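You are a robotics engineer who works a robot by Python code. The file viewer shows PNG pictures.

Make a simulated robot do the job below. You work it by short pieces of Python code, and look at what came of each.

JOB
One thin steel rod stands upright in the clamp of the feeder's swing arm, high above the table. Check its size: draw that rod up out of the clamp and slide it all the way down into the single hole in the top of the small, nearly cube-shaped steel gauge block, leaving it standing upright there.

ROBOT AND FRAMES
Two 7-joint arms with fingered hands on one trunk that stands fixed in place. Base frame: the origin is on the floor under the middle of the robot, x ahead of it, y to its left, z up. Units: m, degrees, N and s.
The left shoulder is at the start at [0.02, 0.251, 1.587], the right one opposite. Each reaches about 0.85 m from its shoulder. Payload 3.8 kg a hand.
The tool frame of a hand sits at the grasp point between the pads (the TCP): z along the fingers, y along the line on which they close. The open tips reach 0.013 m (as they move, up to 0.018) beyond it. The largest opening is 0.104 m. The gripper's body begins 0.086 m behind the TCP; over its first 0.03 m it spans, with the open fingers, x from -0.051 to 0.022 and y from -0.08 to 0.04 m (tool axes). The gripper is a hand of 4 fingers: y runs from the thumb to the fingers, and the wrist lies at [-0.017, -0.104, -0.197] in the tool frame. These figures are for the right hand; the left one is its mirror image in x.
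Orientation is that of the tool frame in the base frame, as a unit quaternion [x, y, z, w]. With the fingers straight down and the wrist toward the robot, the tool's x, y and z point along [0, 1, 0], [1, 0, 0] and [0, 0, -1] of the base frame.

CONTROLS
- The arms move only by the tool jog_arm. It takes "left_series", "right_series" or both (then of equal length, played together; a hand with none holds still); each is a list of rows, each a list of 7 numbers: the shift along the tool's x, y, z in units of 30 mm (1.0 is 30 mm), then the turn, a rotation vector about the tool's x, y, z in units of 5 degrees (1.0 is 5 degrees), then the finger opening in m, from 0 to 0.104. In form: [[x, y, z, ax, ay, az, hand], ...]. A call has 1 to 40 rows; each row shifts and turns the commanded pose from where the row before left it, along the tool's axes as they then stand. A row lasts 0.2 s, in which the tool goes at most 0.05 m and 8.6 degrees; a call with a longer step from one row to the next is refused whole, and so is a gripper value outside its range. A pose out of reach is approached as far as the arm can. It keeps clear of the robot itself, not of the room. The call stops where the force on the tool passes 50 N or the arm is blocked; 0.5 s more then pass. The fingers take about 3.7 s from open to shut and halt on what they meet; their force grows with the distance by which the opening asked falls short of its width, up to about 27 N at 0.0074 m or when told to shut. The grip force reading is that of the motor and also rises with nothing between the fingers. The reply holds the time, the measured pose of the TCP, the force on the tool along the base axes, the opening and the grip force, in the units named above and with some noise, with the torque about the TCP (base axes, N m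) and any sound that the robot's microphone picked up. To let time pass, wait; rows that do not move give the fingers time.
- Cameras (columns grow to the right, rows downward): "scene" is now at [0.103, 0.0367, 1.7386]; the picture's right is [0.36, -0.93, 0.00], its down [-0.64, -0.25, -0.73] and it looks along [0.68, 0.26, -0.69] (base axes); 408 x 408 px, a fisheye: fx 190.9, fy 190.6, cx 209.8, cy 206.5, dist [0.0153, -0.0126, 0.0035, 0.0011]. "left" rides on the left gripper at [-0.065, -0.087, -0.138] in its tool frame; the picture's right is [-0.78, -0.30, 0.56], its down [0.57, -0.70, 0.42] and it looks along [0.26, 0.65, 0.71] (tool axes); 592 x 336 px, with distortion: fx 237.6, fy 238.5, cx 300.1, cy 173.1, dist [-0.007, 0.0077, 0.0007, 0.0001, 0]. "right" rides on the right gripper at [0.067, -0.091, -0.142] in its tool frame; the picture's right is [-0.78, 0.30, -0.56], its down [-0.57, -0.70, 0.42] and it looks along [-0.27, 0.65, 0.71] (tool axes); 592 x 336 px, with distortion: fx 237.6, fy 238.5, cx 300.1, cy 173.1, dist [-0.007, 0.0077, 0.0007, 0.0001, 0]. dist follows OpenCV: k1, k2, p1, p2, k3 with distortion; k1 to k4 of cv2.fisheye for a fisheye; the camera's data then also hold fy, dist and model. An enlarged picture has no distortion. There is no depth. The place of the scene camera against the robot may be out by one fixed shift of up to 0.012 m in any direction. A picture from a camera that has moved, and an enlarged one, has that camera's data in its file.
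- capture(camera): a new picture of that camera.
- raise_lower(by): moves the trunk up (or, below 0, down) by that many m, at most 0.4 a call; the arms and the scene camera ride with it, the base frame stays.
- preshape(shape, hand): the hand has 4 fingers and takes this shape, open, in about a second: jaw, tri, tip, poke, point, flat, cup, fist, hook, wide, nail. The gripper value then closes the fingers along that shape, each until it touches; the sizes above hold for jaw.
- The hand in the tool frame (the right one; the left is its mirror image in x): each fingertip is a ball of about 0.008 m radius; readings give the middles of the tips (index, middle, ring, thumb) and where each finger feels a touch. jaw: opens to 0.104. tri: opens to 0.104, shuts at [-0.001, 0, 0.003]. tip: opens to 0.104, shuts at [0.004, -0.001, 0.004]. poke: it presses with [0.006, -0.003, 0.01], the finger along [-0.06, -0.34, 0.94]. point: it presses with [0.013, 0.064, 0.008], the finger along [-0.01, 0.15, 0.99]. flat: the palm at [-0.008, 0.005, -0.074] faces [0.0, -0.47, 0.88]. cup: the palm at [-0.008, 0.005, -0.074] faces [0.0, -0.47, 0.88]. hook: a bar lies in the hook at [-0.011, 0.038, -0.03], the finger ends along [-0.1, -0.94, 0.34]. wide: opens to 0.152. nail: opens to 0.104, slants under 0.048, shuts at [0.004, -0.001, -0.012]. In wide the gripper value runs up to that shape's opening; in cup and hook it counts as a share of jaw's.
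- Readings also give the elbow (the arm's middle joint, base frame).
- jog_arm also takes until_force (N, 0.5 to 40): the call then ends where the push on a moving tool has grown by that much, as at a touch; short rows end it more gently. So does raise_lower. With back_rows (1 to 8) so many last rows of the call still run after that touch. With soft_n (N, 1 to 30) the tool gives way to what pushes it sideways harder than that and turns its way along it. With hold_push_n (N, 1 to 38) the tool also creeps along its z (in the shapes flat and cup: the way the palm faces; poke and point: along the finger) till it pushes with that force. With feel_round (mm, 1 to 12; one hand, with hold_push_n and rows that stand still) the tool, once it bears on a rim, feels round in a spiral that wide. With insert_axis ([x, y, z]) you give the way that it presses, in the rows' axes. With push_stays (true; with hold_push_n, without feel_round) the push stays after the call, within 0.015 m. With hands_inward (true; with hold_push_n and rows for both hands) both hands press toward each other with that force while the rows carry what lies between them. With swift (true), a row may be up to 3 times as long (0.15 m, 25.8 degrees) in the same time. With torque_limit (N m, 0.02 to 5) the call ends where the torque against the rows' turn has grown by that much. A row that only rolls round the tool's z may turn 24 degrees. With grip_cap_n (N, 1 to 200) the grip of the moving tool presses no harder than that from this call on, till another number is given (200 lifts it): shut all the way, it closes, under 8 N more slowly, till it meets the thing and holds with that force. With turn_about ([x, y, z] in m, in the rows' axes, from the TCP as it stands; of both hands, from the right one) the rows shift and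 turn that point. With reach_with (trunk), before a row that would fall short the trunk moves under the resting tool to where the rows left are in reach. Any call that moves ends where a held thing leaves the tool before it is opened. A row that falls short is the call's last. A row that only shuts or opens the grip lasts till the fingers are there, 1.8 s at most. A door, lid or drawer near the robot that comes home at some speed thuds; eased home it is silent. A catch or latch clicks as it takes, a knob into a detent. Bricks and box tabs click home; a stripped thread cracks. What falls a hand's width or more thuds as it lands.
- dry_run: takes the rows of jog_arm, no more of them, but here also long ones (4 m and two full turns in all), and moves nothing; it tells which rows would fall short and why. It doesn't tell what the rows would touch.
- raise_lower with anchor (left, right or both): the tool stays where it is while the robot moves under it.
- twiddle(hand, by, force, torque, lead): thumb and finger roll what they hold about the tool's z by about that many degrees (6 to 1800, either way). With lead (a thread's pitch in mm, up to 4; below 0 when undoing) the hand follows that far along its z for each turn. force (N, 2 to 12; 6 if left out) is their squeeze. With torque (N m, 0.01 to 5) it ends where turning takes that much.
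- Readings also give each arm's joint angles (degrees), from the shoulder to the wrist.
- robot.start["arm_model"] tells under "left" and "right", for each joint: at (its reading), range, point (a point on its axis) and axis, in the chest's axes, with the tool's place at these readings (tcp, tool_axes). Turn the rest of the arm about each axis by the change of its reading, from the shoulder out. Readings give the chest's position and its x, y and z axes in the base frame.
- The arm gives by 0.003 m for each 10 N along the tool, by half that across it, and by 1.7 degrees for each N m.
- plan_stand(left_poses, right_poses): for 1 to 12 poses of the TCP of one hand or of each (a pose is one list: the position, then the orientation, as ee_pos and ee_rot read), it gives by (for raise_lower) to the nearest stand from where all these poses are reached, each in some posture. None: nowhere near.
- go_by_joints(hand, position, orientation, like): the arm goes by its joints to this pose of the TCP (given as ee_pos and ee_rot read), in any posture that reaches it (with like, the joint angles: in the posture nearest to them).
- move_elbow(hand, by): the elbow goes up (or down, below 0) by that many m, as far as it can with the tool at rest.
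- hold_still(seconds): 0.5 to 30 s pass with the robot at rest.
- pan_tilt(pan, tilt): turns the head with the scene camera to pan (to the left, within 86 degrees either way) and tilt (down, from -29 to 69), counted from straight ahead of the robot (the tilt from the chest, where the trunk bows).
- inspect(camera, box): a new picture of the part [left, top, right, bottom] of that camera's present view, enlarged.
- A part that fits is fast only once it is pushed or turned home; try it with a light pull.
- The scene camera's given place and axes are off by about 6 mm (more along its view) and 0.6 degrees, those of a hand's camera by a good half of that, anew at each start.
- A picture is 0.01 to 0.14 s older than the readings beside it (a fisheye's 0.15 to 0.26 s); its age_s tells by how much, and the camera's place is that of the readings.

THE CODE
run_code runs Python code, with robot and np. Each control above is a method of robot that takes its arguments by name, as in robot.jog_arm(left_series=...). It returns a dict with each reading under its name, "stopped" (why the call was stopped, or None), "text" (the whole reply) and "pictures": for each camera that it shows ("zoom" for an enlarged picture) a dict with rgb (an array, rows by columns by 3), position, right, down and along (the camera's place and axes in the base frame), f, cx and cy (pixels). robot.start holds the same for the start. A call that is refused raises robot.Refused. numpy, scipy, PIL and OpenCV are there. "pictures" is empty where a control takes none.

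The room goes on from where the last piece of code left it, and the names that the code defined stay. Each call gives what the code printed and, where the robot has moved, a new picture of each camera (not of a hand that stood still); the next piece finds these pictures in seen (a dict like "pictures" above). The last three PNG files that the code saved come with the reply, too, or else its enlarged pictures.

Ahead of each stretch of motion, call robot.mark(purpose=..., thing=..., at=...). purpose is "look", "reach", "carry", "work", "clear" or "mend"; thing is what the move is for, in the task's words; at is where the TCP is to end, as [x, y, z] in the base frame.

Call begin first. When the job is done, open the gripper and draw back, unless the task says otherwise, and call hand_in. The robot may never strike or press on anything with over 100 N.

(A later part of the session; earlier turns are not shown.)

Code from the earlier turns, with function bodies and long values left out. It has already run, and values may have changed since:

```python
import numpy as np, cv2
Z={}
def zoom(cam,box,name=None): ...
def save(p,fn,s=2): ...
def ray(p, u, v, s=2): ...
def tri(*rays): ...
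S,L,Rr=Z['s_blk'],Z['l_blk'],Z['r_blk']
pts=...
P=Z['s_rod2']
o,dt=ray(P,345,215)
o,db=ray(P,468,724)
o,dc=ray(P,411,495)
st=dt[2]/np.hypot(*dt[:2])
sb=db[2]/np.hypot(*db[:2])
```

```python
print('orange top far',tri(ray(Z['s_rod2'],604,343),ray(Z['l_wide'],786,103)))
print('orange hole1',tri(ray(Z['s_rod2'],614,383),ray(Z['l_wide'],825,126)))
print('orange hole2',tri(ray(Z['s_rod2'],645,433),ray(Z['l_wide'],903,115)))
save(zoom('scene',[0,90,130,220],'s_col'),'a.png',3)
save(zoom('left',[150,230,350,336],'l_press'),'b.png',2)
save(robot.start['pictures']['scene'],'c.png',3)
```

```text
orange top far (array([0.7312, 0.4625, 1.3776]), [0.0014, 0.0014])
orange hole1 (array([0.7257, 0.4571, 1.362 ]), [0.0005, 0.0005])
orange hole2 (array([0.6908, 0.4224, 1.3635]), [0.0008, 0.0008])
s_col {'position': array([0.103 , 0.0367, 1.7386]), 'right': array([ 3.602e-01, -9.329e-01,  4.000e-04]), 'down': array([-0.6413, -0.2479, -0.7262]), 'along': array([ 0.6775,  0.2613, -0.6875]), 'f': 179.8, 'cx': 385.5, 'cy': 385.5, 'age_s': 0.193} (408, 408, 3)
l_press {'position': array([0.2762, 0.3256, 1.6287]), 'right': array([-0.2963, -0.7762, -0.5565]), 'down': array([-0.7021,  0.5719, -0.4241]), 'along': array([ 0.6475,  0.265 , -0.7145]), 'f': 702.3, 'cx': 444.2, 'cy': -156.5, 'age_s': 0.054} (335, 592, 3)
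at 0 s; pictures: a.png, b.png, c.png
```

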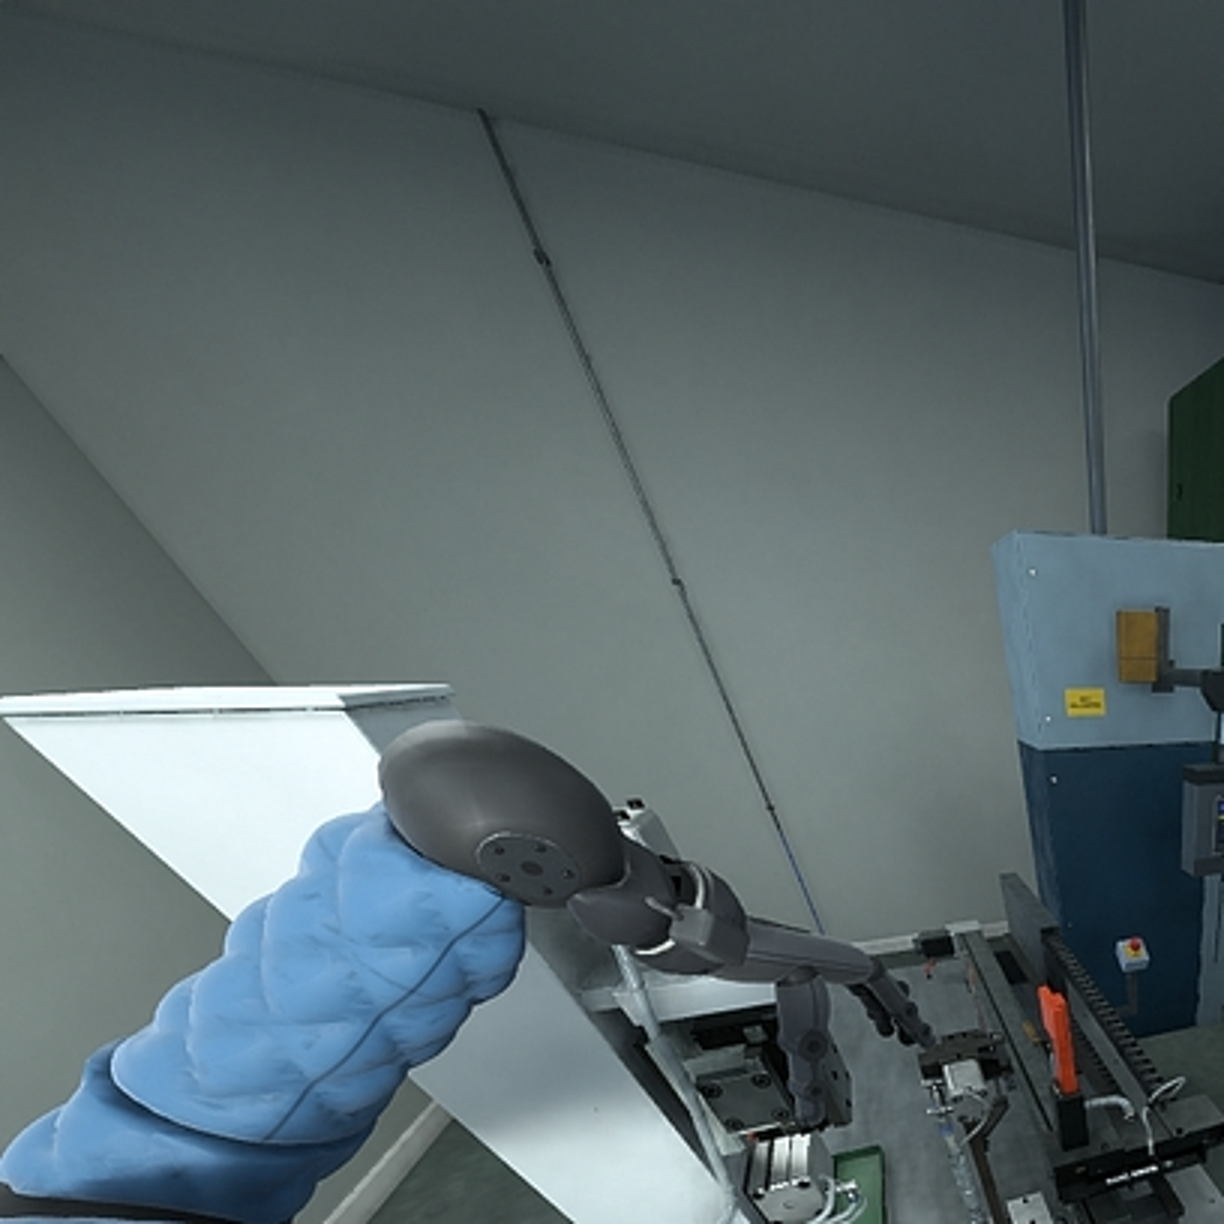

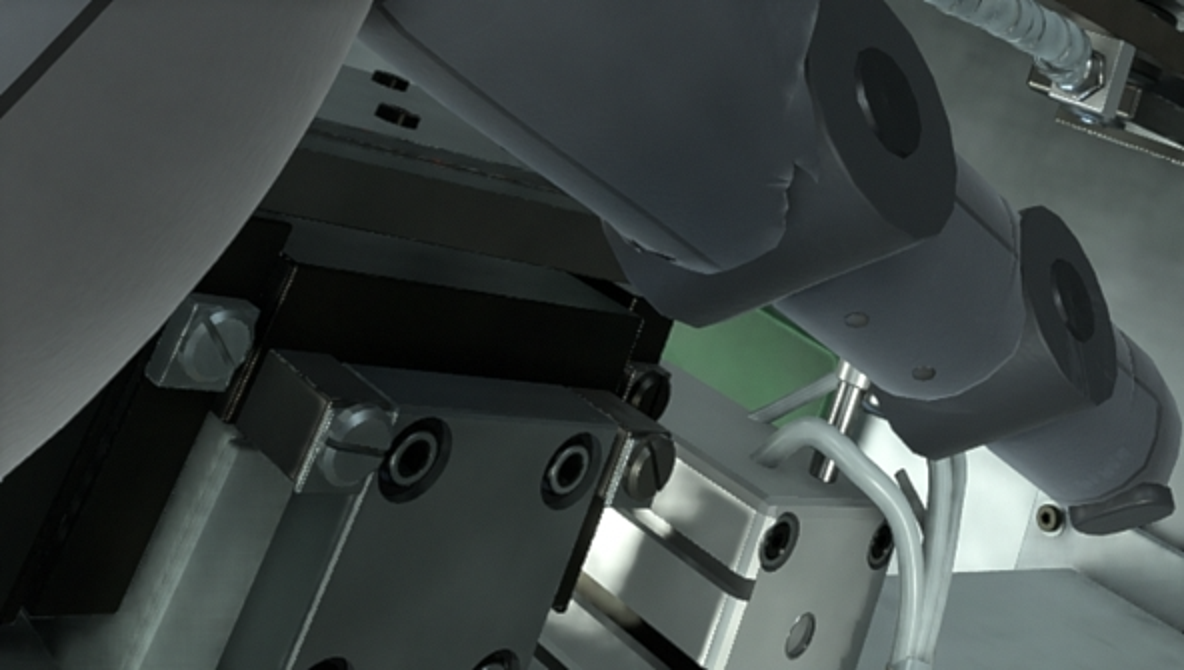

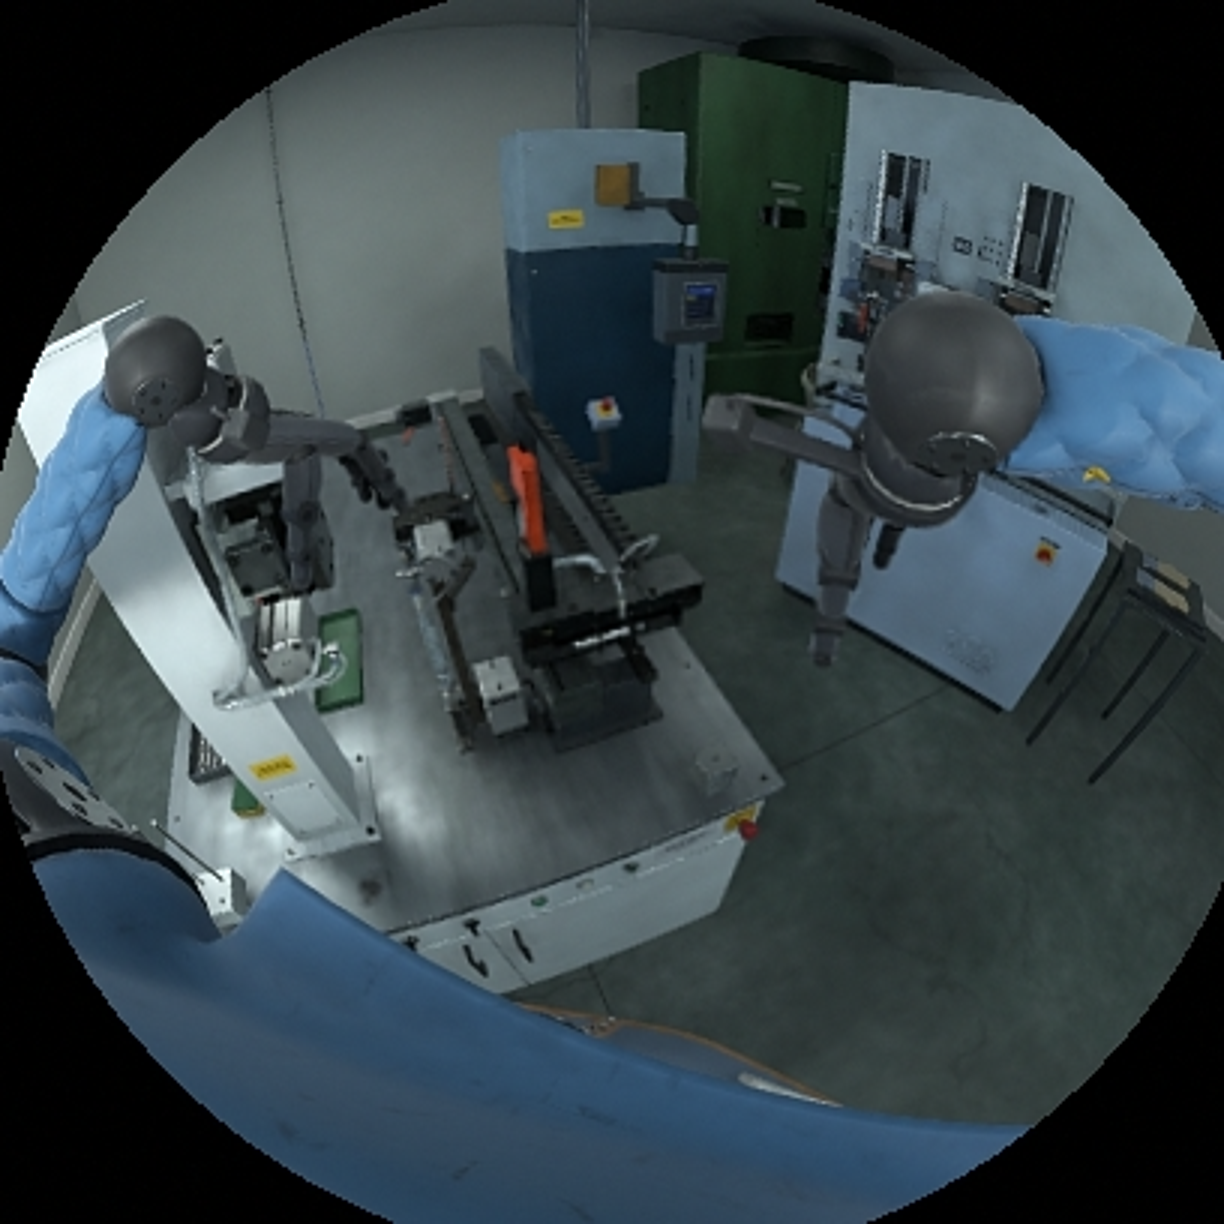

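```python
def fray(p,u,v,s=3):
    u=(u+0.5)/s-0.5; v=(v+0.5)/s-0.5
    K=np.array([[p['f'],0,p['cx']],[0,p['fy'],p['cy']],[0,0,1]])
    if p.get('model')=='fisheye':
        x=(u-p['cx'])/p['f'];y=(v-p['cy'])/p['fy'];rd=np.hypot(x,y);t=rd;k=p['dist']
        for _ in range(30): t=rd/(1+k[0]*t**2+k[1]*t**4+k[2]*t**6+k[3]*t**8)
        d=p['along']*np.cos(t)+np.sin(t)*(p['right']*x+p['down']*y)/rd
    else:
        x,y=cv2.undistortPoints(np.array([[[u,v]]],float),K,p['dist'])[0,0]
        d=p['along']+p['right']*x+p['down']*y
    return np.array(p['position']),d/np.linalg.norm(d)
def atz(r,z):
    o,d=r; return (o+d*(z-o[2])/d[2]).round(4)
S0=robot.start['pictures']['scene']
for n,uv in dict(colNL=(300,848),colNR=(360,825),colFR=(352,768),tabedge1=(400,935),tabedge2=(783,782),carr1=(556,752),carr2=(662,716),arm=(465,750)).items():
    print(n,atz(fray(S0,*uv),0.81))
save(zoom('scene',[60,150,125,240],'s_press'),'a.png',3)
```

```text
colNL [0.2145 0.7439 0.81  ]
colNR [0.3169 0.6603 0.81  ]
colFR [0.4135 0.7559 0.81  ]
tabedge1 [0.1743 0.4721 0.81  ]
tabedge2 [ 0.7077 -0.039   0.81  ]
carr1 [0.621  0.3904 0.81  ]
carr2 [0.7787 0.2287 0.81  ]
arm [0.5534 0.5599 0.81  ]
s_press {'position': array([0.103 , 0.0367, 1.7386]), 'right': array([ 3.602e-01, -9.329e-01,  4.000e-04]), 'down': array([-0.6413, -0.2479, -0.7262]), 'along': array([ 0.6775,  0.2613, -0.6875]), 'f': 664.7, 'cx': 704.3, 'cy': 258.6, 'age_s': 0.193} (408, 408, 3)
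at 0 s; pictures: a.png
```

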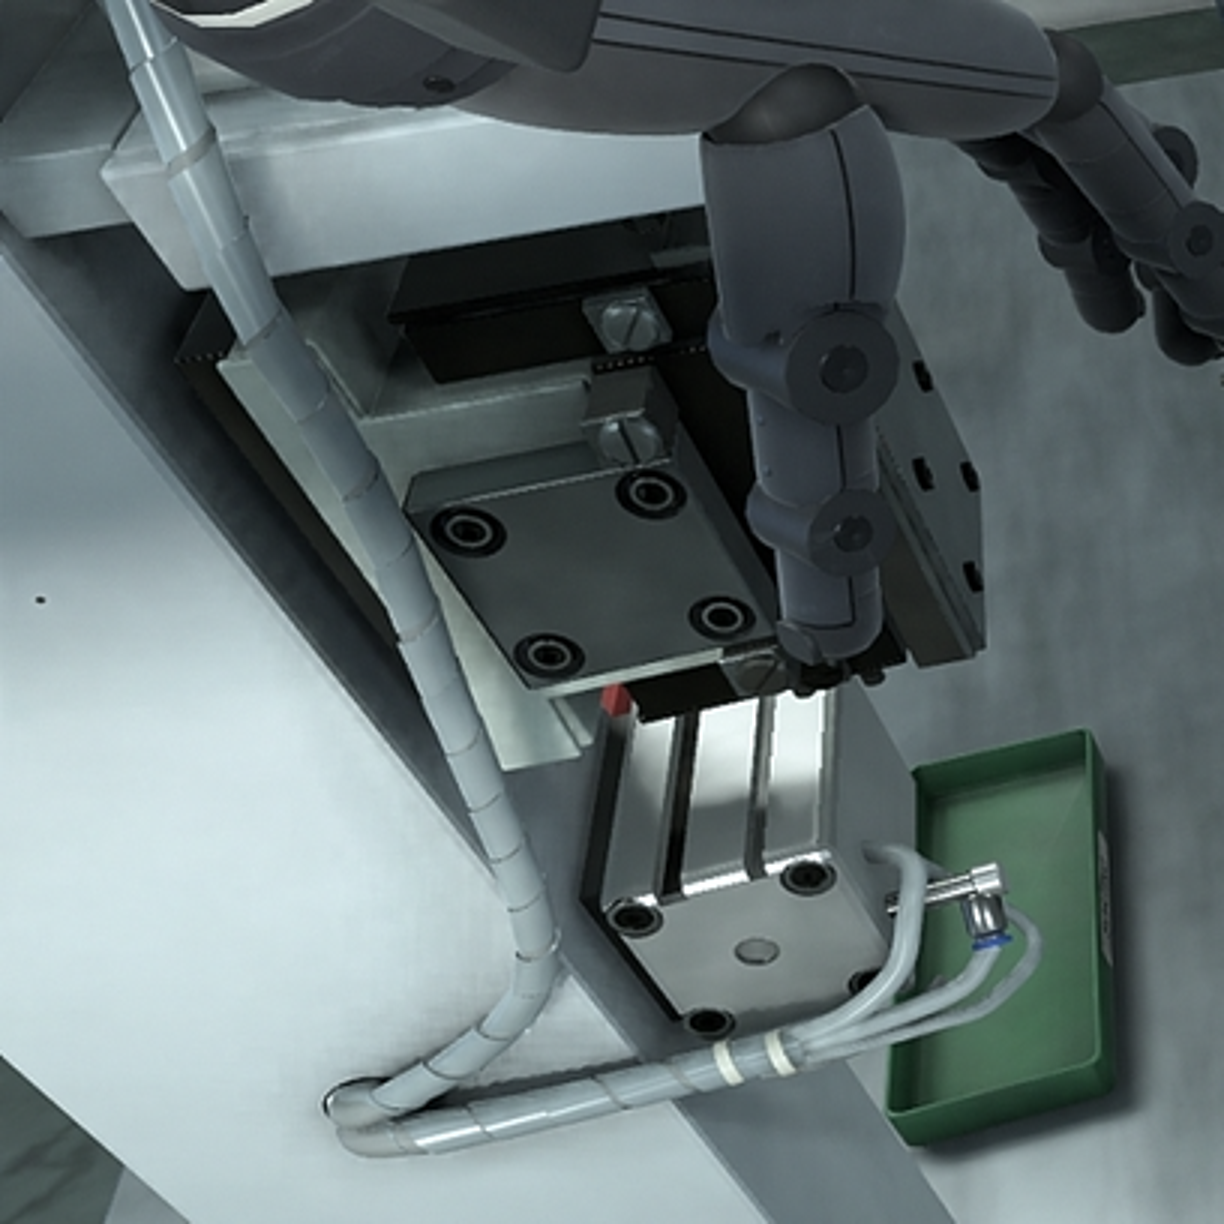

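```python
A,B=Z['s_press'],Z['l_press']
for n,a,b in [('slot1',(632,325),(220,345)),('slot2',(630,441),(360,446)),('hex1',(652,494),(415,459)),('hex2',(722,617),(570,470)),('cylhex',(810,876),(778,541)),('cylc',(757,951),(800,634)),('side1',(922,472),(397,115)),('side2',(970,475),(390,80))]:
    print(n,tri(ray(A,*a,3),ray(B,*b)))
from scipy.spatial.transform import Rotation as Rot, Slerp
def sideR(az):
    a=np.radians(az); z=np.array([np.cos(a),np.sin(a),0]); x=np.array([0,0,-1.]); y=np.cross(z,x)
    return Rot.from_matrix(np.c_[x,y,z])
def rows_from(p0,R0,poses,grips):
    rows=[];p=np.array(p0,float);R=R0
    if np.isscalar(grips): grips=[grips]*len(poses)
    for (q,Q),g in zip(poses,grips):
        rows.append(list(R.inv().apply(np.array(q)-p)/0.03)+list(np.degrees((R.inv()*Q).as_rotvec())/5)+[float(g)])
        p=np.array(q,float);R=Q
    return [[float(v) for v in r] for r in rows]
st=robot.start
pL=np.array(st['left_ee_pos']);RL=Rot.from_quat(st['left_ee_rot'])
for az in (-30,-15,0,15):
    Q=sideR(az); g=np.array([0.66,0.52,1.41])
    poses=[(g-0.1*Q.apply([0,0,1])+[0,0,0.02],Q),(g,Q),(g+[0,0,0.16],Q)]
    r=robot.dry_run(left_series=rows_from(pL,RL,poses,0.06))
    print(az,r['text'])
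print(r.keys())
for az in (-60,-45,-30,-15):
    print(az,robot.plan_stand(left_poses=[[0.67,0.08,z]+list(sideR(az).as_quat()) for z in (1.02,1.12)])['text'])
```

```text
slot1 (array([0.381 , 0.5372, 1.4783]), [0.0028, 0.0028])
slot2 (array([0.3634, 0.5319, 1.4561]), [0.0032, 0.0032])
hex1 (array([0.3659, 0.5414, 1.4359]), [0.003, 0.003])
hex2 (array([0.3656, 0.5431, 1.395 ]), [0.003, 0.003])
cylhex (array([0.3668, 0.5832, 1.2763]), [0.0027, 0.0027])
cylc (array([0.3494, 0.6016, 1.2511]), [0.0031, 0.0031])
side1 (array([0.5267, 0.67  , 1.3137]), [0.0089, 0.0089])
side2 (array([0.5819, 0.7242, 1.265 ]), [0.0103, 0.0103])
-30 every row is in reach
left fingertips at the last pose, as now bent (base frame): [[0.691, 0.568, 1.583], [0.692, 0.568, 1.56], [0.689, 0.57, 1.536], [0.629, 0.466, 1.571]]
-15 every row is in reach
left fingertips at the last pose, as now bent (base frame): [[0.677, 0.574, 1.583], [0.678, 0.575, 1.56], [0.674, 0.576, 1.536], [0.644, 0.46, 1.571]]
0 every row is in reach
left fingertips at the last pose, as now bent (base frame): [[0.662, 0.577, 1.583], [0.663, 0.578, 1.56], [0.659, 0.578, 1.536], [0.659, 0.458, 1.571]]
15 every row is in reach
left fingertips at the last pose, as now bent (base frame): [[0.646, 0.576, 1.583], [0.647, 0.577, 1.56], [0.643, 0.576, 1.536], [0.675, 0.46, 1.571]]
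dict_keys(['stopped', 'text', 'every row is in reach', 'left fingertips at the last pose, as now bent (base frame)', 'pictures'])
-60 by: -0.4
-45 by: -0.4
-30 by: -0.4
-15 by: -0.7
at 0 s; pictures: scene
```

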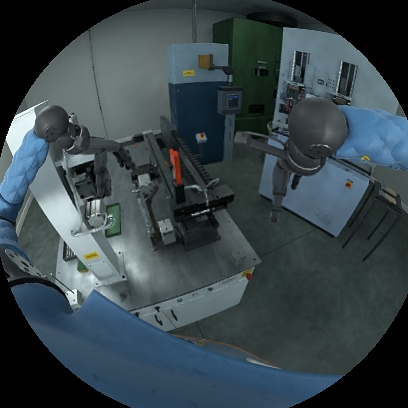

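```python
AM=robot.start['arm_model']
def fk(side,q,chest=None,cax=None):
    m=AM[side];T=np.eye(4);pts=[]
    for i in range(7):
        p=np.array(m['point'][i]);a=np.array(m['axis'][i]);a/=np.linalg.norm(a)
        pts.append(T[:3,:3]@p+T[:3,3])
        Rm=Rot.from_rotvec(a*np.radians(q[i]-m['at'][i])).as_matrix()
        M=np.eye(4);M[:3,:3]=Rm;M[:3,3]=p-Rm@p;T=T@M
    c=np.array(st['chest position'] if chest is None else chest);C=np.array(st['chest axes'] if cax is None else cax).T
    tcp=T[:3,:3]@np.array(m['tcp'])+T[:3,3];Rt=T[:3,:3]@np.array(m['tool_axes']).T
    return c+C@tcp,Rot.from_matrix(C@Rt),[c+C@p for p in pts]
def ik(side,q,p,R,chest=None,cax=None):
    q=np.array(q,float);rg=np.array(AM[side]['range'])
    for it in range(25):
        p0,R0,_=fk(side,q,chest,cax);e=np.r_[p-p0,0.3*(R*R0.inv()).as_rotvec()]
        if np.linalg.norm(e)<2e-4:break
        J=np.zeros((6,7))
        for i in range(7):
            q2=q.copy();q2[i]+=0.1;p1,R1,_=fk(side,q2,chest,cax);J[:,i]=np.r_[p1-p0,0.3*(R1*R0.inv()).as_rotvec()]/0.1
        q=np.clip(q+J.T@np.linalg.solve(J@J.T+1e-9*np.eye(6),e),rg[:,0],rg[:,1])
    return q,np.linalg.norm(e)
def ease(n):
    t=np.arange(1,n+1)/n; return 0.5*t+0.5*(3*t**2-2*t**3)
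def bez(P,t):
    P=[np.array(p,float) for p in P]
    while len(P)>1: P=[(1-t)*a+t*b for a,b in zip(P[:-1],P[1:])]
    return P[0]
def path(P,R0,R1,n):
    sl=Slerp([0,1],Rot.concatenate([R0,R1])); return [(bez(P,t),sl(min(1,t))) for t in ease(n)]
def proj(p,X):
    d=np.array(X)-p['position'];x,y,z=d@p['right'],d@p['down'],d@p['along']
    if p.get('model')=='fisheye':
        r=np.hypot(x,y);t=np.arctan2(r,z);k=p['dist'];td=t*(1+k[0]*t**2+k[1]*t**4+k[2]*t**6+k[3]*t**8)
        return np.array([p['cx']+p['f']*td*x/r,p['cy']+p['fy']*td*y/r])
    return np.array([p['cx']+p['f']*x/z,p['cy']+p.get('fy',p['f'])*y/z])
Qg=sideR(22);g=np.array([0.66,0.52,1.41])
pre=g-0.085*Qg.apply([0,0,1])+[0,0,0.025]
poses=path([pL,pL+[0.08,-0.01,0.01],pre-0.05*Qg.apply([0,0,1])+[0,0,0.02],pre],RL,Qg,20)
print(np.degrees((RL.inv()*Qg).magnitude()))
q=st['left_joint angles']
for p,R in poses+[(g,Qg),(g+[0,0,.08],Qg),(g+[0,0,.16],Qg)]:
    q,e=ik('left',q,p,R);_,_,pts=fk('left',q)
    kn=p+R.apply([0.02,0.06,-0.04])
    print(p.round(3),q.round(0),'elb',pts[3].round(2),'wr',pts[5].round(2),'kn',kn.round(2),round(e,4))
save(zoom('left',[320,70,420,220],'l_car'),'a.png',2)
save(zoom('scene',[170,170,240,240],'s_car'),'b.png',2)
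```

```text
133.31360272815493
[0.369 0.389 1.492] [ 11.  75.  19. 134.  74. -92.  41.] elb [0.06 0.57 1.52] wr [0.26 0.41 1.68] kn [0.43 0.41 1.53] 0.0
[0.377 0.389 1.492] [ 10.  73.  20. 135.  70. -92.  43.] elb [0.06 0.56 1.51] wr [0.25 0.41 1.68] kn [0.43 0.42 1.54] 0.0
[0.388 0.389 1.492] [  9.  70.  22. 136.  66. -91.  46.] elb [0.06 0.56 1.49] wr [0.25 0.41 1.67] kn [0.44 0.42 1.54] 0.0
[0.399 0.391 1.492] [  8.  67.  22. 136.  60. -90.  50.] elb [0.06 0.55 1.47] wr [0.25 0.41 1.66] kn [0.44 0.43 1.54] 0.0
[0.412 0.394 1.491] [  6.  63.  23. 137.  54. -88.  53.] elb [0.06 0.54 1.46] wr [0.25 0.41 1.64] kn [0.45 0.44 1.54] 0.0
[0.425 0.399 1.489] [  5.  60.  22. 138.  47. -85.  57.] elb [0.06 0.54 1.44] wr [0.25 0.4  1.63] kn [0.45 0.45 1.54] 0.0
[0.44  0.405 1.486] [  4.  56.  21. 138.  39. -83.  62.] elb [0.06 0.52 1.42] wr [0.25 0.4  1.61] kn [0.46 0.46 1.53] 0.0
[0.454 0.412 1.483] [  4.  51.  19. 138.  30. -80.  66.] elb [0.06 0.51 1.39] wr [0.26 0.4  1.59] kn [0.47 0.47 1.53] 0.0
[0.469 0.419 1.479] [  3.  46.  17. 137.  21. -77.  70.] elb [0.06 0.49 1.37] wr [0.27 0.39 1.57] kn [0.47 0.48 1.52] 0.0
[0.484 0.428 1.474] [  4.  41.  15. 135.  11. -73.  75.] elb [0.07 0.47 1.35] wr [0.28 0.39 1.55] kn [0.48 0.49 1.51] 0.0
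[0.499 0.437 1.469] [  5.  35.  13. 132.   1. -69.  79.] elb [0.07 0.44 1.33] wr [0.29 0.38 1.52] kn [0.48 0.5  1.5 ] 0.0
[0.512 0.446 1.464] [  6.  29.  11. 129.  -8. -65.  84.] elb [0.08 0.41 1.31] wr [0.3  0.38 1.5 ] kn [0.49 0.51 1.49] 0.0
[0.525 0.454 1.459] [  8.  22.  11. 125. -17. -61.  90.] elb [0.09 0.38 1.3 ] wr [0.32 0.37 1.49] kn [0.49 0.52 1.48] 0.0
[0.537 0.462 1.454] [ 10.  16.  11. 121. -26. -57.  96.] elb [0.1  0.35 1.29] wr [0.34 0.36 1.47] kn [0.5  0.52 1.47] 0.0
[0.548 0.469 1.45 ] [ 12.  10.  12. 117. -36. -53. 102.] elb [0.12 0.32 1.28] wr [0.36 0.35 1.45] kn [0.5  0.53 1.46] 0.0
[0.557 0.475 1.446] [ 15.   5.  13. 112. -44. -50. 110.] elb [0.13 0.29 1.28] wr [0.38 0.34 1.44] kn [0.51 0.53 1.45] 0.0
[0.565 0.48  1.442] [ 17.   1.  14. 108. -53. -47. 117.] elb [0.14 0.26 1.29] wr [0.4  0.34 1.43] kn [0.51 0.53 1.44] 0.0
[0.572 0.484 1.439] [ 20.  -2.  16. 104. -61. -46. 126.] elb [0.16 0.25 1.29] wr [0.41 0.33 1.43] kn [0.51 0.53 1.43] 0.0
[0.577 0.486 1.437] [ 22.  -4.  17. 100. -68. -46. 133.] elb [0.17 0.23 1.3 ] wr [0.43 0.32 1.42] kn [0.52 0.53 1.42] 0.0
[0.581 0.488 1.435] [ 24.  -6.  17.  97. -73. -46. 139.] elb [0.18 0.23 1.3 ] wr [0.44 0.32 1.42] kn [0.52 0.53 1.41] 0.0
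[0.66 0.52 1.41] [ 36.   1.  17.  70. -83. -44. 158.] elb [0.23 0.27 1.34] wr [0.52 0.35 1.39] kn [0.6  0.56 1.39] 0.0
[0.66 0.52 1.49] [ 42.  -2.  20.  78. -75. -44. 140.] elb [0.26 0.25 1.36] wr [0.52 0.35 1.47] kn [0.6  0.56 1.47] 0.0
[0.66 0.52 1.57] [ 49.  -3.  21.  82. -69. -48. 126.] elb [0.28 0.25 1.4 ] wr [0.52 0.35 1.55] kn [0.6  0.56 1.55] 0.0
l_car {'position': array([0.2762, 0.3256, 1.6287]), 'right': array([-0.2963, -0.7762, -0.5565]), 'down': array([-0.7021,  0.5719, -0.4241]), 'along': array([ 0.6475,  0.265 , -0.7145]), 'f': 531.0, 'cx': 139.4, 'cy': 230.1, 'age_s': 0.054} (335, 592, 3)
s_car {'position': array([0.103 , 0.0367, 1.7386]), 'right': array([ 3.602e-01, -9.329e-01,  4.000e-04]), 'down': array([-0.6413, -0.2479, -0.7262]), 'along': array([ 0.6775,  0.2613, -0.6875]), 'f': 1083.3, 'cx': 232.1, 'cy': 212.6, 'age_s': 0.193} (408, 408, 3)
at 0 s; pictures: a.png, b.png
```

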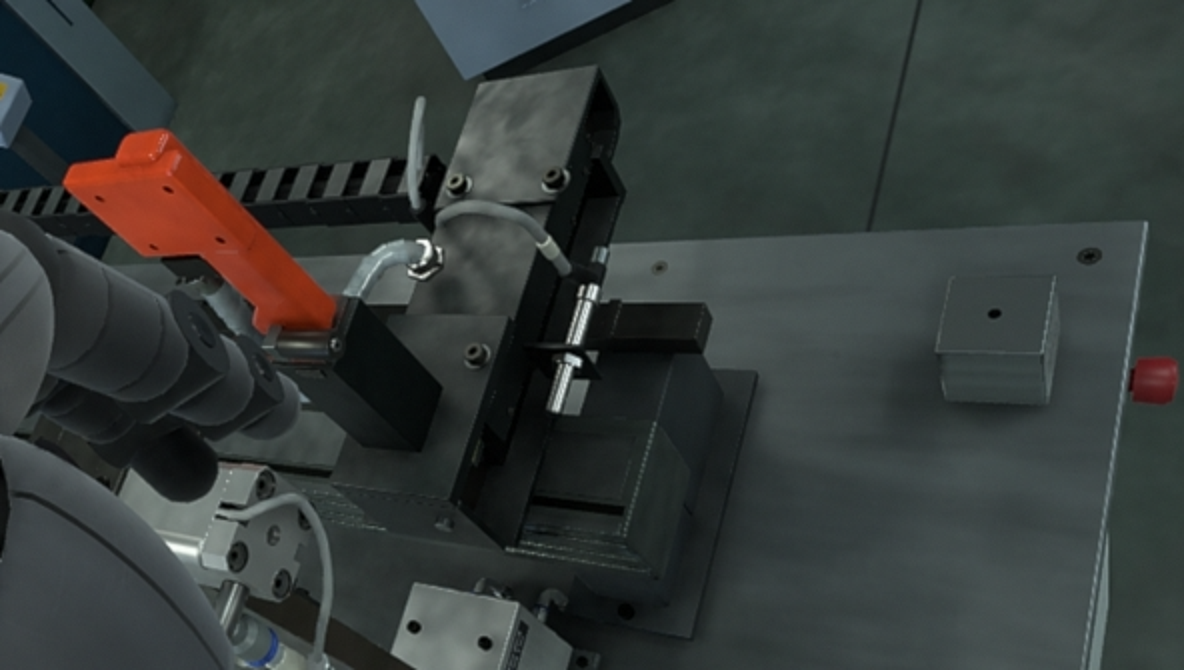

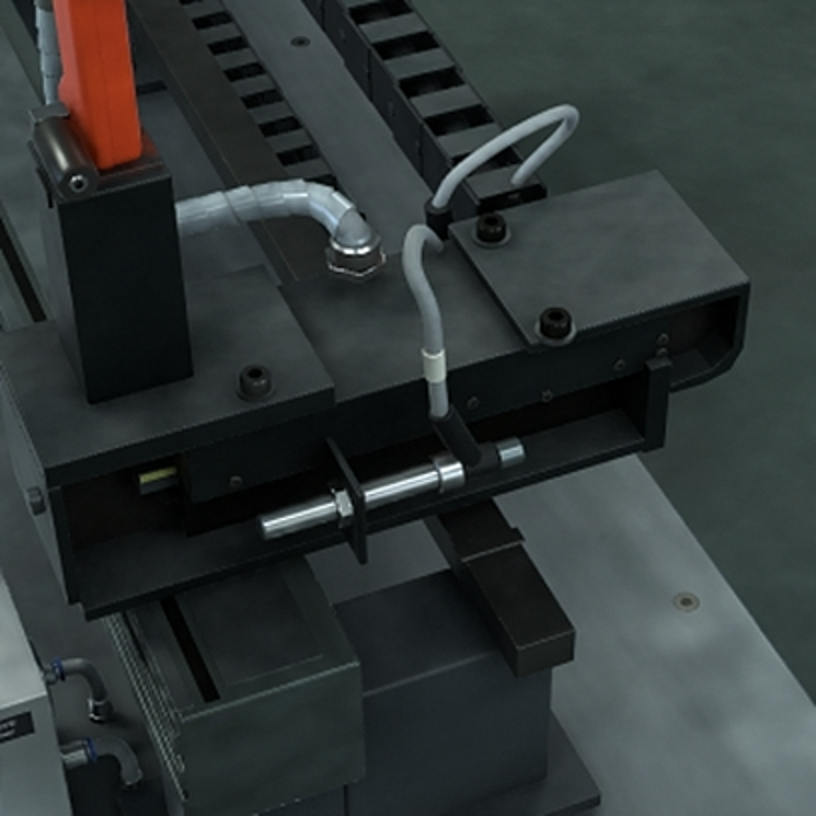

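```python
A,B=Z['s_car'],Z['l_car']
for n,a,b in [('car_end',(750,282),(598,66)),('bar_end',(575,629),(708,304)),('rail_end',(358,661),(656,422)),('rail_endL',(180,722),(622,541)),('sensor',(262,526),(555,410)),('sensor2',(522,449),(601,248)),('car_L',(47,470),(447,500))]:
    x,e=tri(ray(A,*a),ray(B,*b));print(n,x,e,'u,v',((x[0]+x[1])/2**.5).round(3),((x[1]-x[0])/2**.5).round(3))
Qg=sideR(22)
pre=g-0.085*Qg.apply([0,0,1])+[0,-0.015,0.025]
poses=path([pL,pL+[0.10,-0.03,0.01],pre+[-0.05,-0.05,0.025],pre],RL,Qg,22)
for p,R in poses[::2]:
    kn=p+R.apply([0.02,0.06,-0.04]);lo=p+R.apply([0.051,0.06,0.012]);th=p+R.apply([0,-0.06,0.012])
    print(p.round(3),'kn v',((kn[1]-kn[0])/2**.5).round(3),lo.round(3),th.round(3))
rows=rows_from(pL,RL,poses,np.linspace(0.1,0.06,len(poses)))
print(np.abs(np.linalg.norm(np.array(rows)[:,3:6],axis=1)*5).max())
print(robot.dry_run(left_series=rows)['text'])
# where the rod appears in the left camera at pre
def handcam(side,p,R):
    c=robot.start['pictures'][side];p0=np.array(st[side+'_ee_pos']);R0=Rot.from_quat(st[side+'_ee_rot']);D=R*R0.inv()
    return dict(position=p+D.apply(c['position']-p0),right=D.apply(c['right']),down=D.apply(c['down']),along=D.apply(c['along']),f=c['f'],fy=c['fy'],cx=c['cx'],cy=c['cy'])
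c=handcam('left',pre,Qg)
print(c['position'],[proj(c,[0.66,0.52,z]).round() for z in (1.45,1.41,1.33)])
```

```text
car_end [0.8785 0.1929 1.0946] [0.0015, 0.0015] u,v 0.758 -0.485
bar_end [0.742  0.2278 0.9805] [0.001, 0.001] u,v 0.686 -0.364
rail_end [0.6688 0.3044 1.0063] [0.0016, 0.0016] u,v 0.688 -0.258
rail_endL [0.6137 0.3652 0.9997] [0.0012, 0.0012] u,v 0.692 -0.176
sensor [0.6774 0.3503 1.0677] [0.0024, 0.0024] u,v 0.727 -0.231
sensor2 [0.7719 0.2657 1.0584] [0.0025, 0.0025] u,v 0.734 -0.358
car_L [0.6429 0.4309 1.1038] [0.0018, 0.0018] u,v 0.759 -0.15
[0.37  0.387 1.492] kn v -0.012 [0.428 0.44  1.481] [0.31  0.385 1.478]
[0.389 0.383 1.493] kn v -0.017 [0.443 0.442 1.483] [0.332 0.374 1.473]
[0.413 0.382 1.492] kn v -0.021 [0.46  0.446 1.484] [0.36  0.363 1.466]
[0.439 0.384 1.489] kn v -0.021 [0.477 0.453 1.481] [0.394 0.355 1.459]
[0.465 0.391 1.484] kn v -0.017 [0.493 0.464 1.473] [0.431 0.352 1.451]
[0.49  0.401 1.476] kn v -0.012 [0.508 0.477 1.461] [0.469 0.354 1.443]
[0.514 0.415 1.467] kn v -0.006 [0.522 0.491 1.446] [0.506 0.362 1.438]
[0.535 0.43  1.458] kn v -0.002 [0.535 0.505 1.429] [0.54  0.374 1.434]
[0.552 0.446 1.45 ] kn v -0.001 [0.547 0.516 1.413] [0.569 0.389 1.433]
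[0.567 0.459 1.442] kn v -0.002 [0.557 0.525 1.399] [0.592 0.404 1.433]
[0.577 0.469 1.437] kn v -0.004 [0.566 0.531 1.388] [0.609 0.417 1.434]
7.562116458283771
every row is in reach
left fingertips at the last pose, as now bent (base frame): [[0.56, 0.527, 1.448], [0.561, 0.528, 1.425], [0.557, 0.527, 1.401], [0.603, 0.416, 1.436]]
[0.48578025 0.34198563 1.49865731] [array([359., 227.]), array([327., 247.]), array([271., 281.])]
at 0 s; pictures: scene
```

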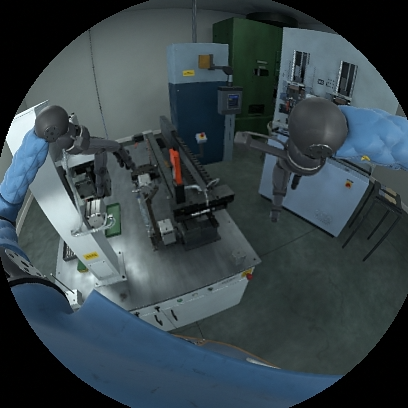

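```python
pR=np.array(st['right_ee_pos']);RR=Rot.from_quat(st['right_ee_rot'])
camoff=RR.inv().apply(st['pictures']['right']['position']-pR)
C=np.array([0.53,-0.23,1.52])
T=[[0.66,0.52,1.60],[0.66,0.52,1.41],[0.66,0.52,1.2],[0.67,0.08,0.81+0.4],[0.67,0.08,0.88+0.4],[0.67,0.08,1.16+0.4]]
for yaw,pitch in [(40,30),(50,30),(55,40),(60,35),(50,45)]:
    Q=Rot.from_euler('z',yaw,degrees=True)*Rot.from_euler('y',-pitch,degrees=True)*RR
    p=C-Q.apply(camoff);c=handcam('right',p,Q)
    ps=path([pR,p],RR,Q,14);q=st['right_joint angles']
    for a,b in ps:q,e=ik('right',q,a,b)
    pts=fk('right',q)[2]
    print(yaw,pitch,p.round(3),[tuple(proj(c,t).round().astype(int).tolist()) for t in T],q.round(),pts[3].round(2),pts[5].round(2),round(e,4))
    print(robot.dry_run(right_series=rows_from(pR,RR,ps,0.104))['text'])
```

```text
40 30 [ 0.686 -0.184  1.439] [(85, -184), (47, -63), (15, 38), (74, 185), (93, 148), (201, -69)] [  71.   38.  -60.   70.  -90.   37. -172.] [ 0.28 -0.43  1.51] [ 0.56 -0.32  1.56] 0.1593
every row is in reach
right fingertips at the last pose, as now bent (base frame): [[0.717, -0.143, 1.468], [0.733, -0.16, 1.468], [0.746, -0.18, 1.471], [0.645, -0.219, 1.411]]
50 30 [ 0.676 -0.158  1.439] [(170, -94), (131, -5), (95, 73), (123, 199), (142, 166), (252, -17)] [  66.   28.  -41.   62.  -90.   52. -172.] [ 0.3  -0.38  1.48] [ 0.58 -0.32  1.56] 0.25
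every row is in reach
right fingertips at the last pose, as now bent (base frame): [[0.699, -0.112, 1.468], [0.718, -0.126, 1.468], [0.734, -0.143, 1.471], [0.641, -0.199, 1.411]]
55 40 [ 0.676 -0.136  1.467] [(176, -9), (134, 58), (91, 127), (103, 254), (128, 217), (245, 48)] [  62.   20.  -24.   57.  -90.   58. -172.] [ 0.3  -0.35  1.47] [ 0.59 -0.32  1.56] 0.3181
every row is in reach
right fingertips at the last pose, as now bent (base frame): [[0.691, -0.092, 1.504], [0.711, -0.104, 1.504], [0.729, -0.121, 1.506], [0.648, -0.175, 1.429]]
60 35 [ 0.664 -0.128  1.453] [(215, -9), (175, 57), (137, 121), (144, 237), (166, 205), (278, 45)] [  65.   18.  -26.   52.  -90.   64. -172.] [ 0.31 -0.34  1.48] [ 0.6  -0.32  1.56] 0.3331
every row is in reach
right fingertips at the last pose, as now bent (base frame): [[0.678, -0.081, 1.486], [0.698, -0.091, 1.486], [0.717, -0.106, 1.488], [0.639, -0.172, 1.419]]
50 45 [ 0.686 -0.146  1.481] [(133, -13), (85, 57), (34, 132), (52, 275), (82, 232), (211, 50)] [ 107.   33. -133.   68. -125.  -30. -124.] [ 0.3  -0.41  1.65] [ 0.56 -0.32  1.55] 0.0
every row is in reach
right fingertips at the last pose, as now bent (base frame): [[0.704, -0.106, 1.522], [0.722, -0.12, 1.522], [0.738, -0.138, 1.524], [0.658, -0.18, 1.44]]
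at 0 s; pictures: scene
```

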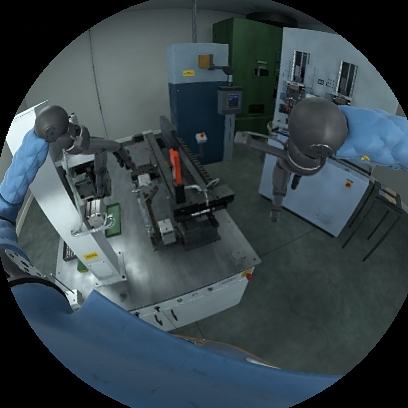

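```python
C=np.array([0.52,-0.26,1.52])
QR=Rot.from_euler('z',58,degrees=True)*Rot.from_euler('y',-43,degrees=True)*RR
p=C-QR.apply(camoff);c=handcam('right',p,QR)
print(p,[tuple(proj(c,t).round().astype(int).tolist()) for t in T])
q,e=ik('right',[107,33,-133,68,-125,-30,-124],p,QR);print(q.round(),e)
robot.mark(purpose='look',thing='steel rod and gauge block',at=[float(v) for v in p])
r=robot.go_by_joints(hand='right',position=[float(v) for v in p],orientation=[float(v) for v in QR.as_quat()],like=[float(v) for v in q])
print(r['text'])
```

```text
[ 0.66201823 -0.15594964  1.47502218] [(185, 21), (145, 81), (102, 144), (110, 260), (136, 224), (246, 71)]
[ 110.   32. -139.   65. -131.  -41. -117.] 8.343567240214487e-07
time_s: 4.4
left_ee_pos: [0.3625, 0.3886, 1.4911]
left_ee_rot: [0.706, 0.708, -0.001, -0.001]
left_contact_force: [0.6, -0.7, -0.3]
left_moment: [0.03, 0.0, 0.0]
left_gripper_width: 0.1036
left_grasp_force: 0.0
left_shape: jaw
left_fingertips: [[-0.0122, 0.0582, 0.0031], [0.0119, 0.06, 0.0035], [0.0352, 0.0602, -0.0007], [0.0, -0.0603, 0.0003]]
left_joint angles: [11.6, 76.4, 19.3, 133.9, 76.6, -93.7, 38.4]
left_elbow: [0.0582, 0.5661, 1.5273]
right_ee_pos: [0.6624, -0.1566, 1.4748]
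right_ee_rot: [0.256, 0.894, 0.354, 0.102]
right_contact_force: [0.0, 0.0, 0.5]
right_moment: [0.02, 0.03, 0.01]
right_gripper_width: 0.1039
right_grasp_force: 0.1
right_shape: jaw
right_fingertips: [[0.012, 0.0592, 0.0029], [-0.0109, 0.06, 0.0041], [-0.0347, 0.0597, -0.0001], [0.0003, -0.0601, 0.0009]]
right_joint angles: [109.2, 33.6, -137.2, 66.7, -133.4, -39.7, -117.0]
right_elbow: [0.2918, -0.412, 1.6585]
trunk travel left (down, up): [-0.737, 0.02]
chest position: [0.0028, 0.0002, 1.585]
chest axes: [[1.0, 0.0, -0.0024], [0.0, 1.0, -0.0005], [0.0024, 0.0005, 1.0]]
head pan, tilt: [21.1, 43.3]
at 4 s; pictures: scene, right
```

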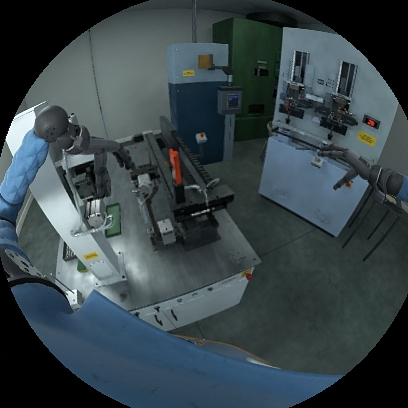

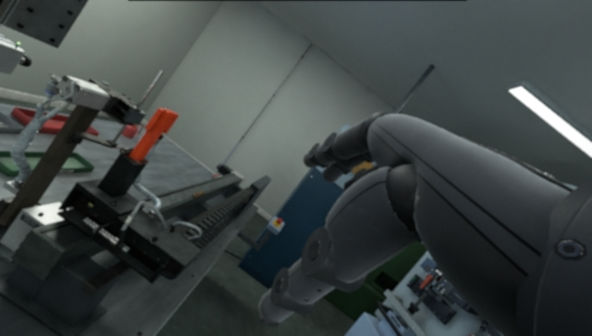

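```python
cur=r
save(zoom('right',[50,60,190,155],'r_rod2'),'a.png',3)
save(zoom('scene',[130,138,180,188],'s_rod3'),'b.png',3)
save(zoom('right',[0,0,180,110],'r_press'),'c.png',2)
```

```text
r_rod2 {'position': array([ 0.5187, -0.2601,  1.5177]), 'right': array([ 0.5711, -0.5508,  0.6087]), 'down': array([ 0.3687, -0.4904, -0.7897]), 'along': array([ 0.7334,  0.6754, -0.077 ]), 'f': 837.3, 'cx': 930.5, 'cy': 398.3, 'age_s': 0.042} (335, 592, 3)
s_rod3 {'position': array([0.1035, 0.0354, 1.7387]), 'right': array([ 3.602e-01, -9.329e-01, -4.000e-04]), 'down': array([-0.6415, -0.2474, -0.7261]), 'along': array([ 0.6773,  0.2618, -0.6875]), 'f': 1329.3, 'cx': 617.2, 'cy': 533.9, 'age_s': 0.177} (408, 408, 3)
r_press {'position': array([ 0.5187, -0.2601,  1.5177]), 'right': array([ 0.5711, -0.5508,  0.6087]), 'down': array([ 0.3687, -0.4904, -0.7897]), 'along': array([ 0.7334,  0.6754, -0.077 ]), 'f': 722.4, 'cx': 928.5, 'cy': 524.7, 'age_s': 0.042} (335, 592, 3)
at 4 s; pictures: a.png, b.png, c.png
```

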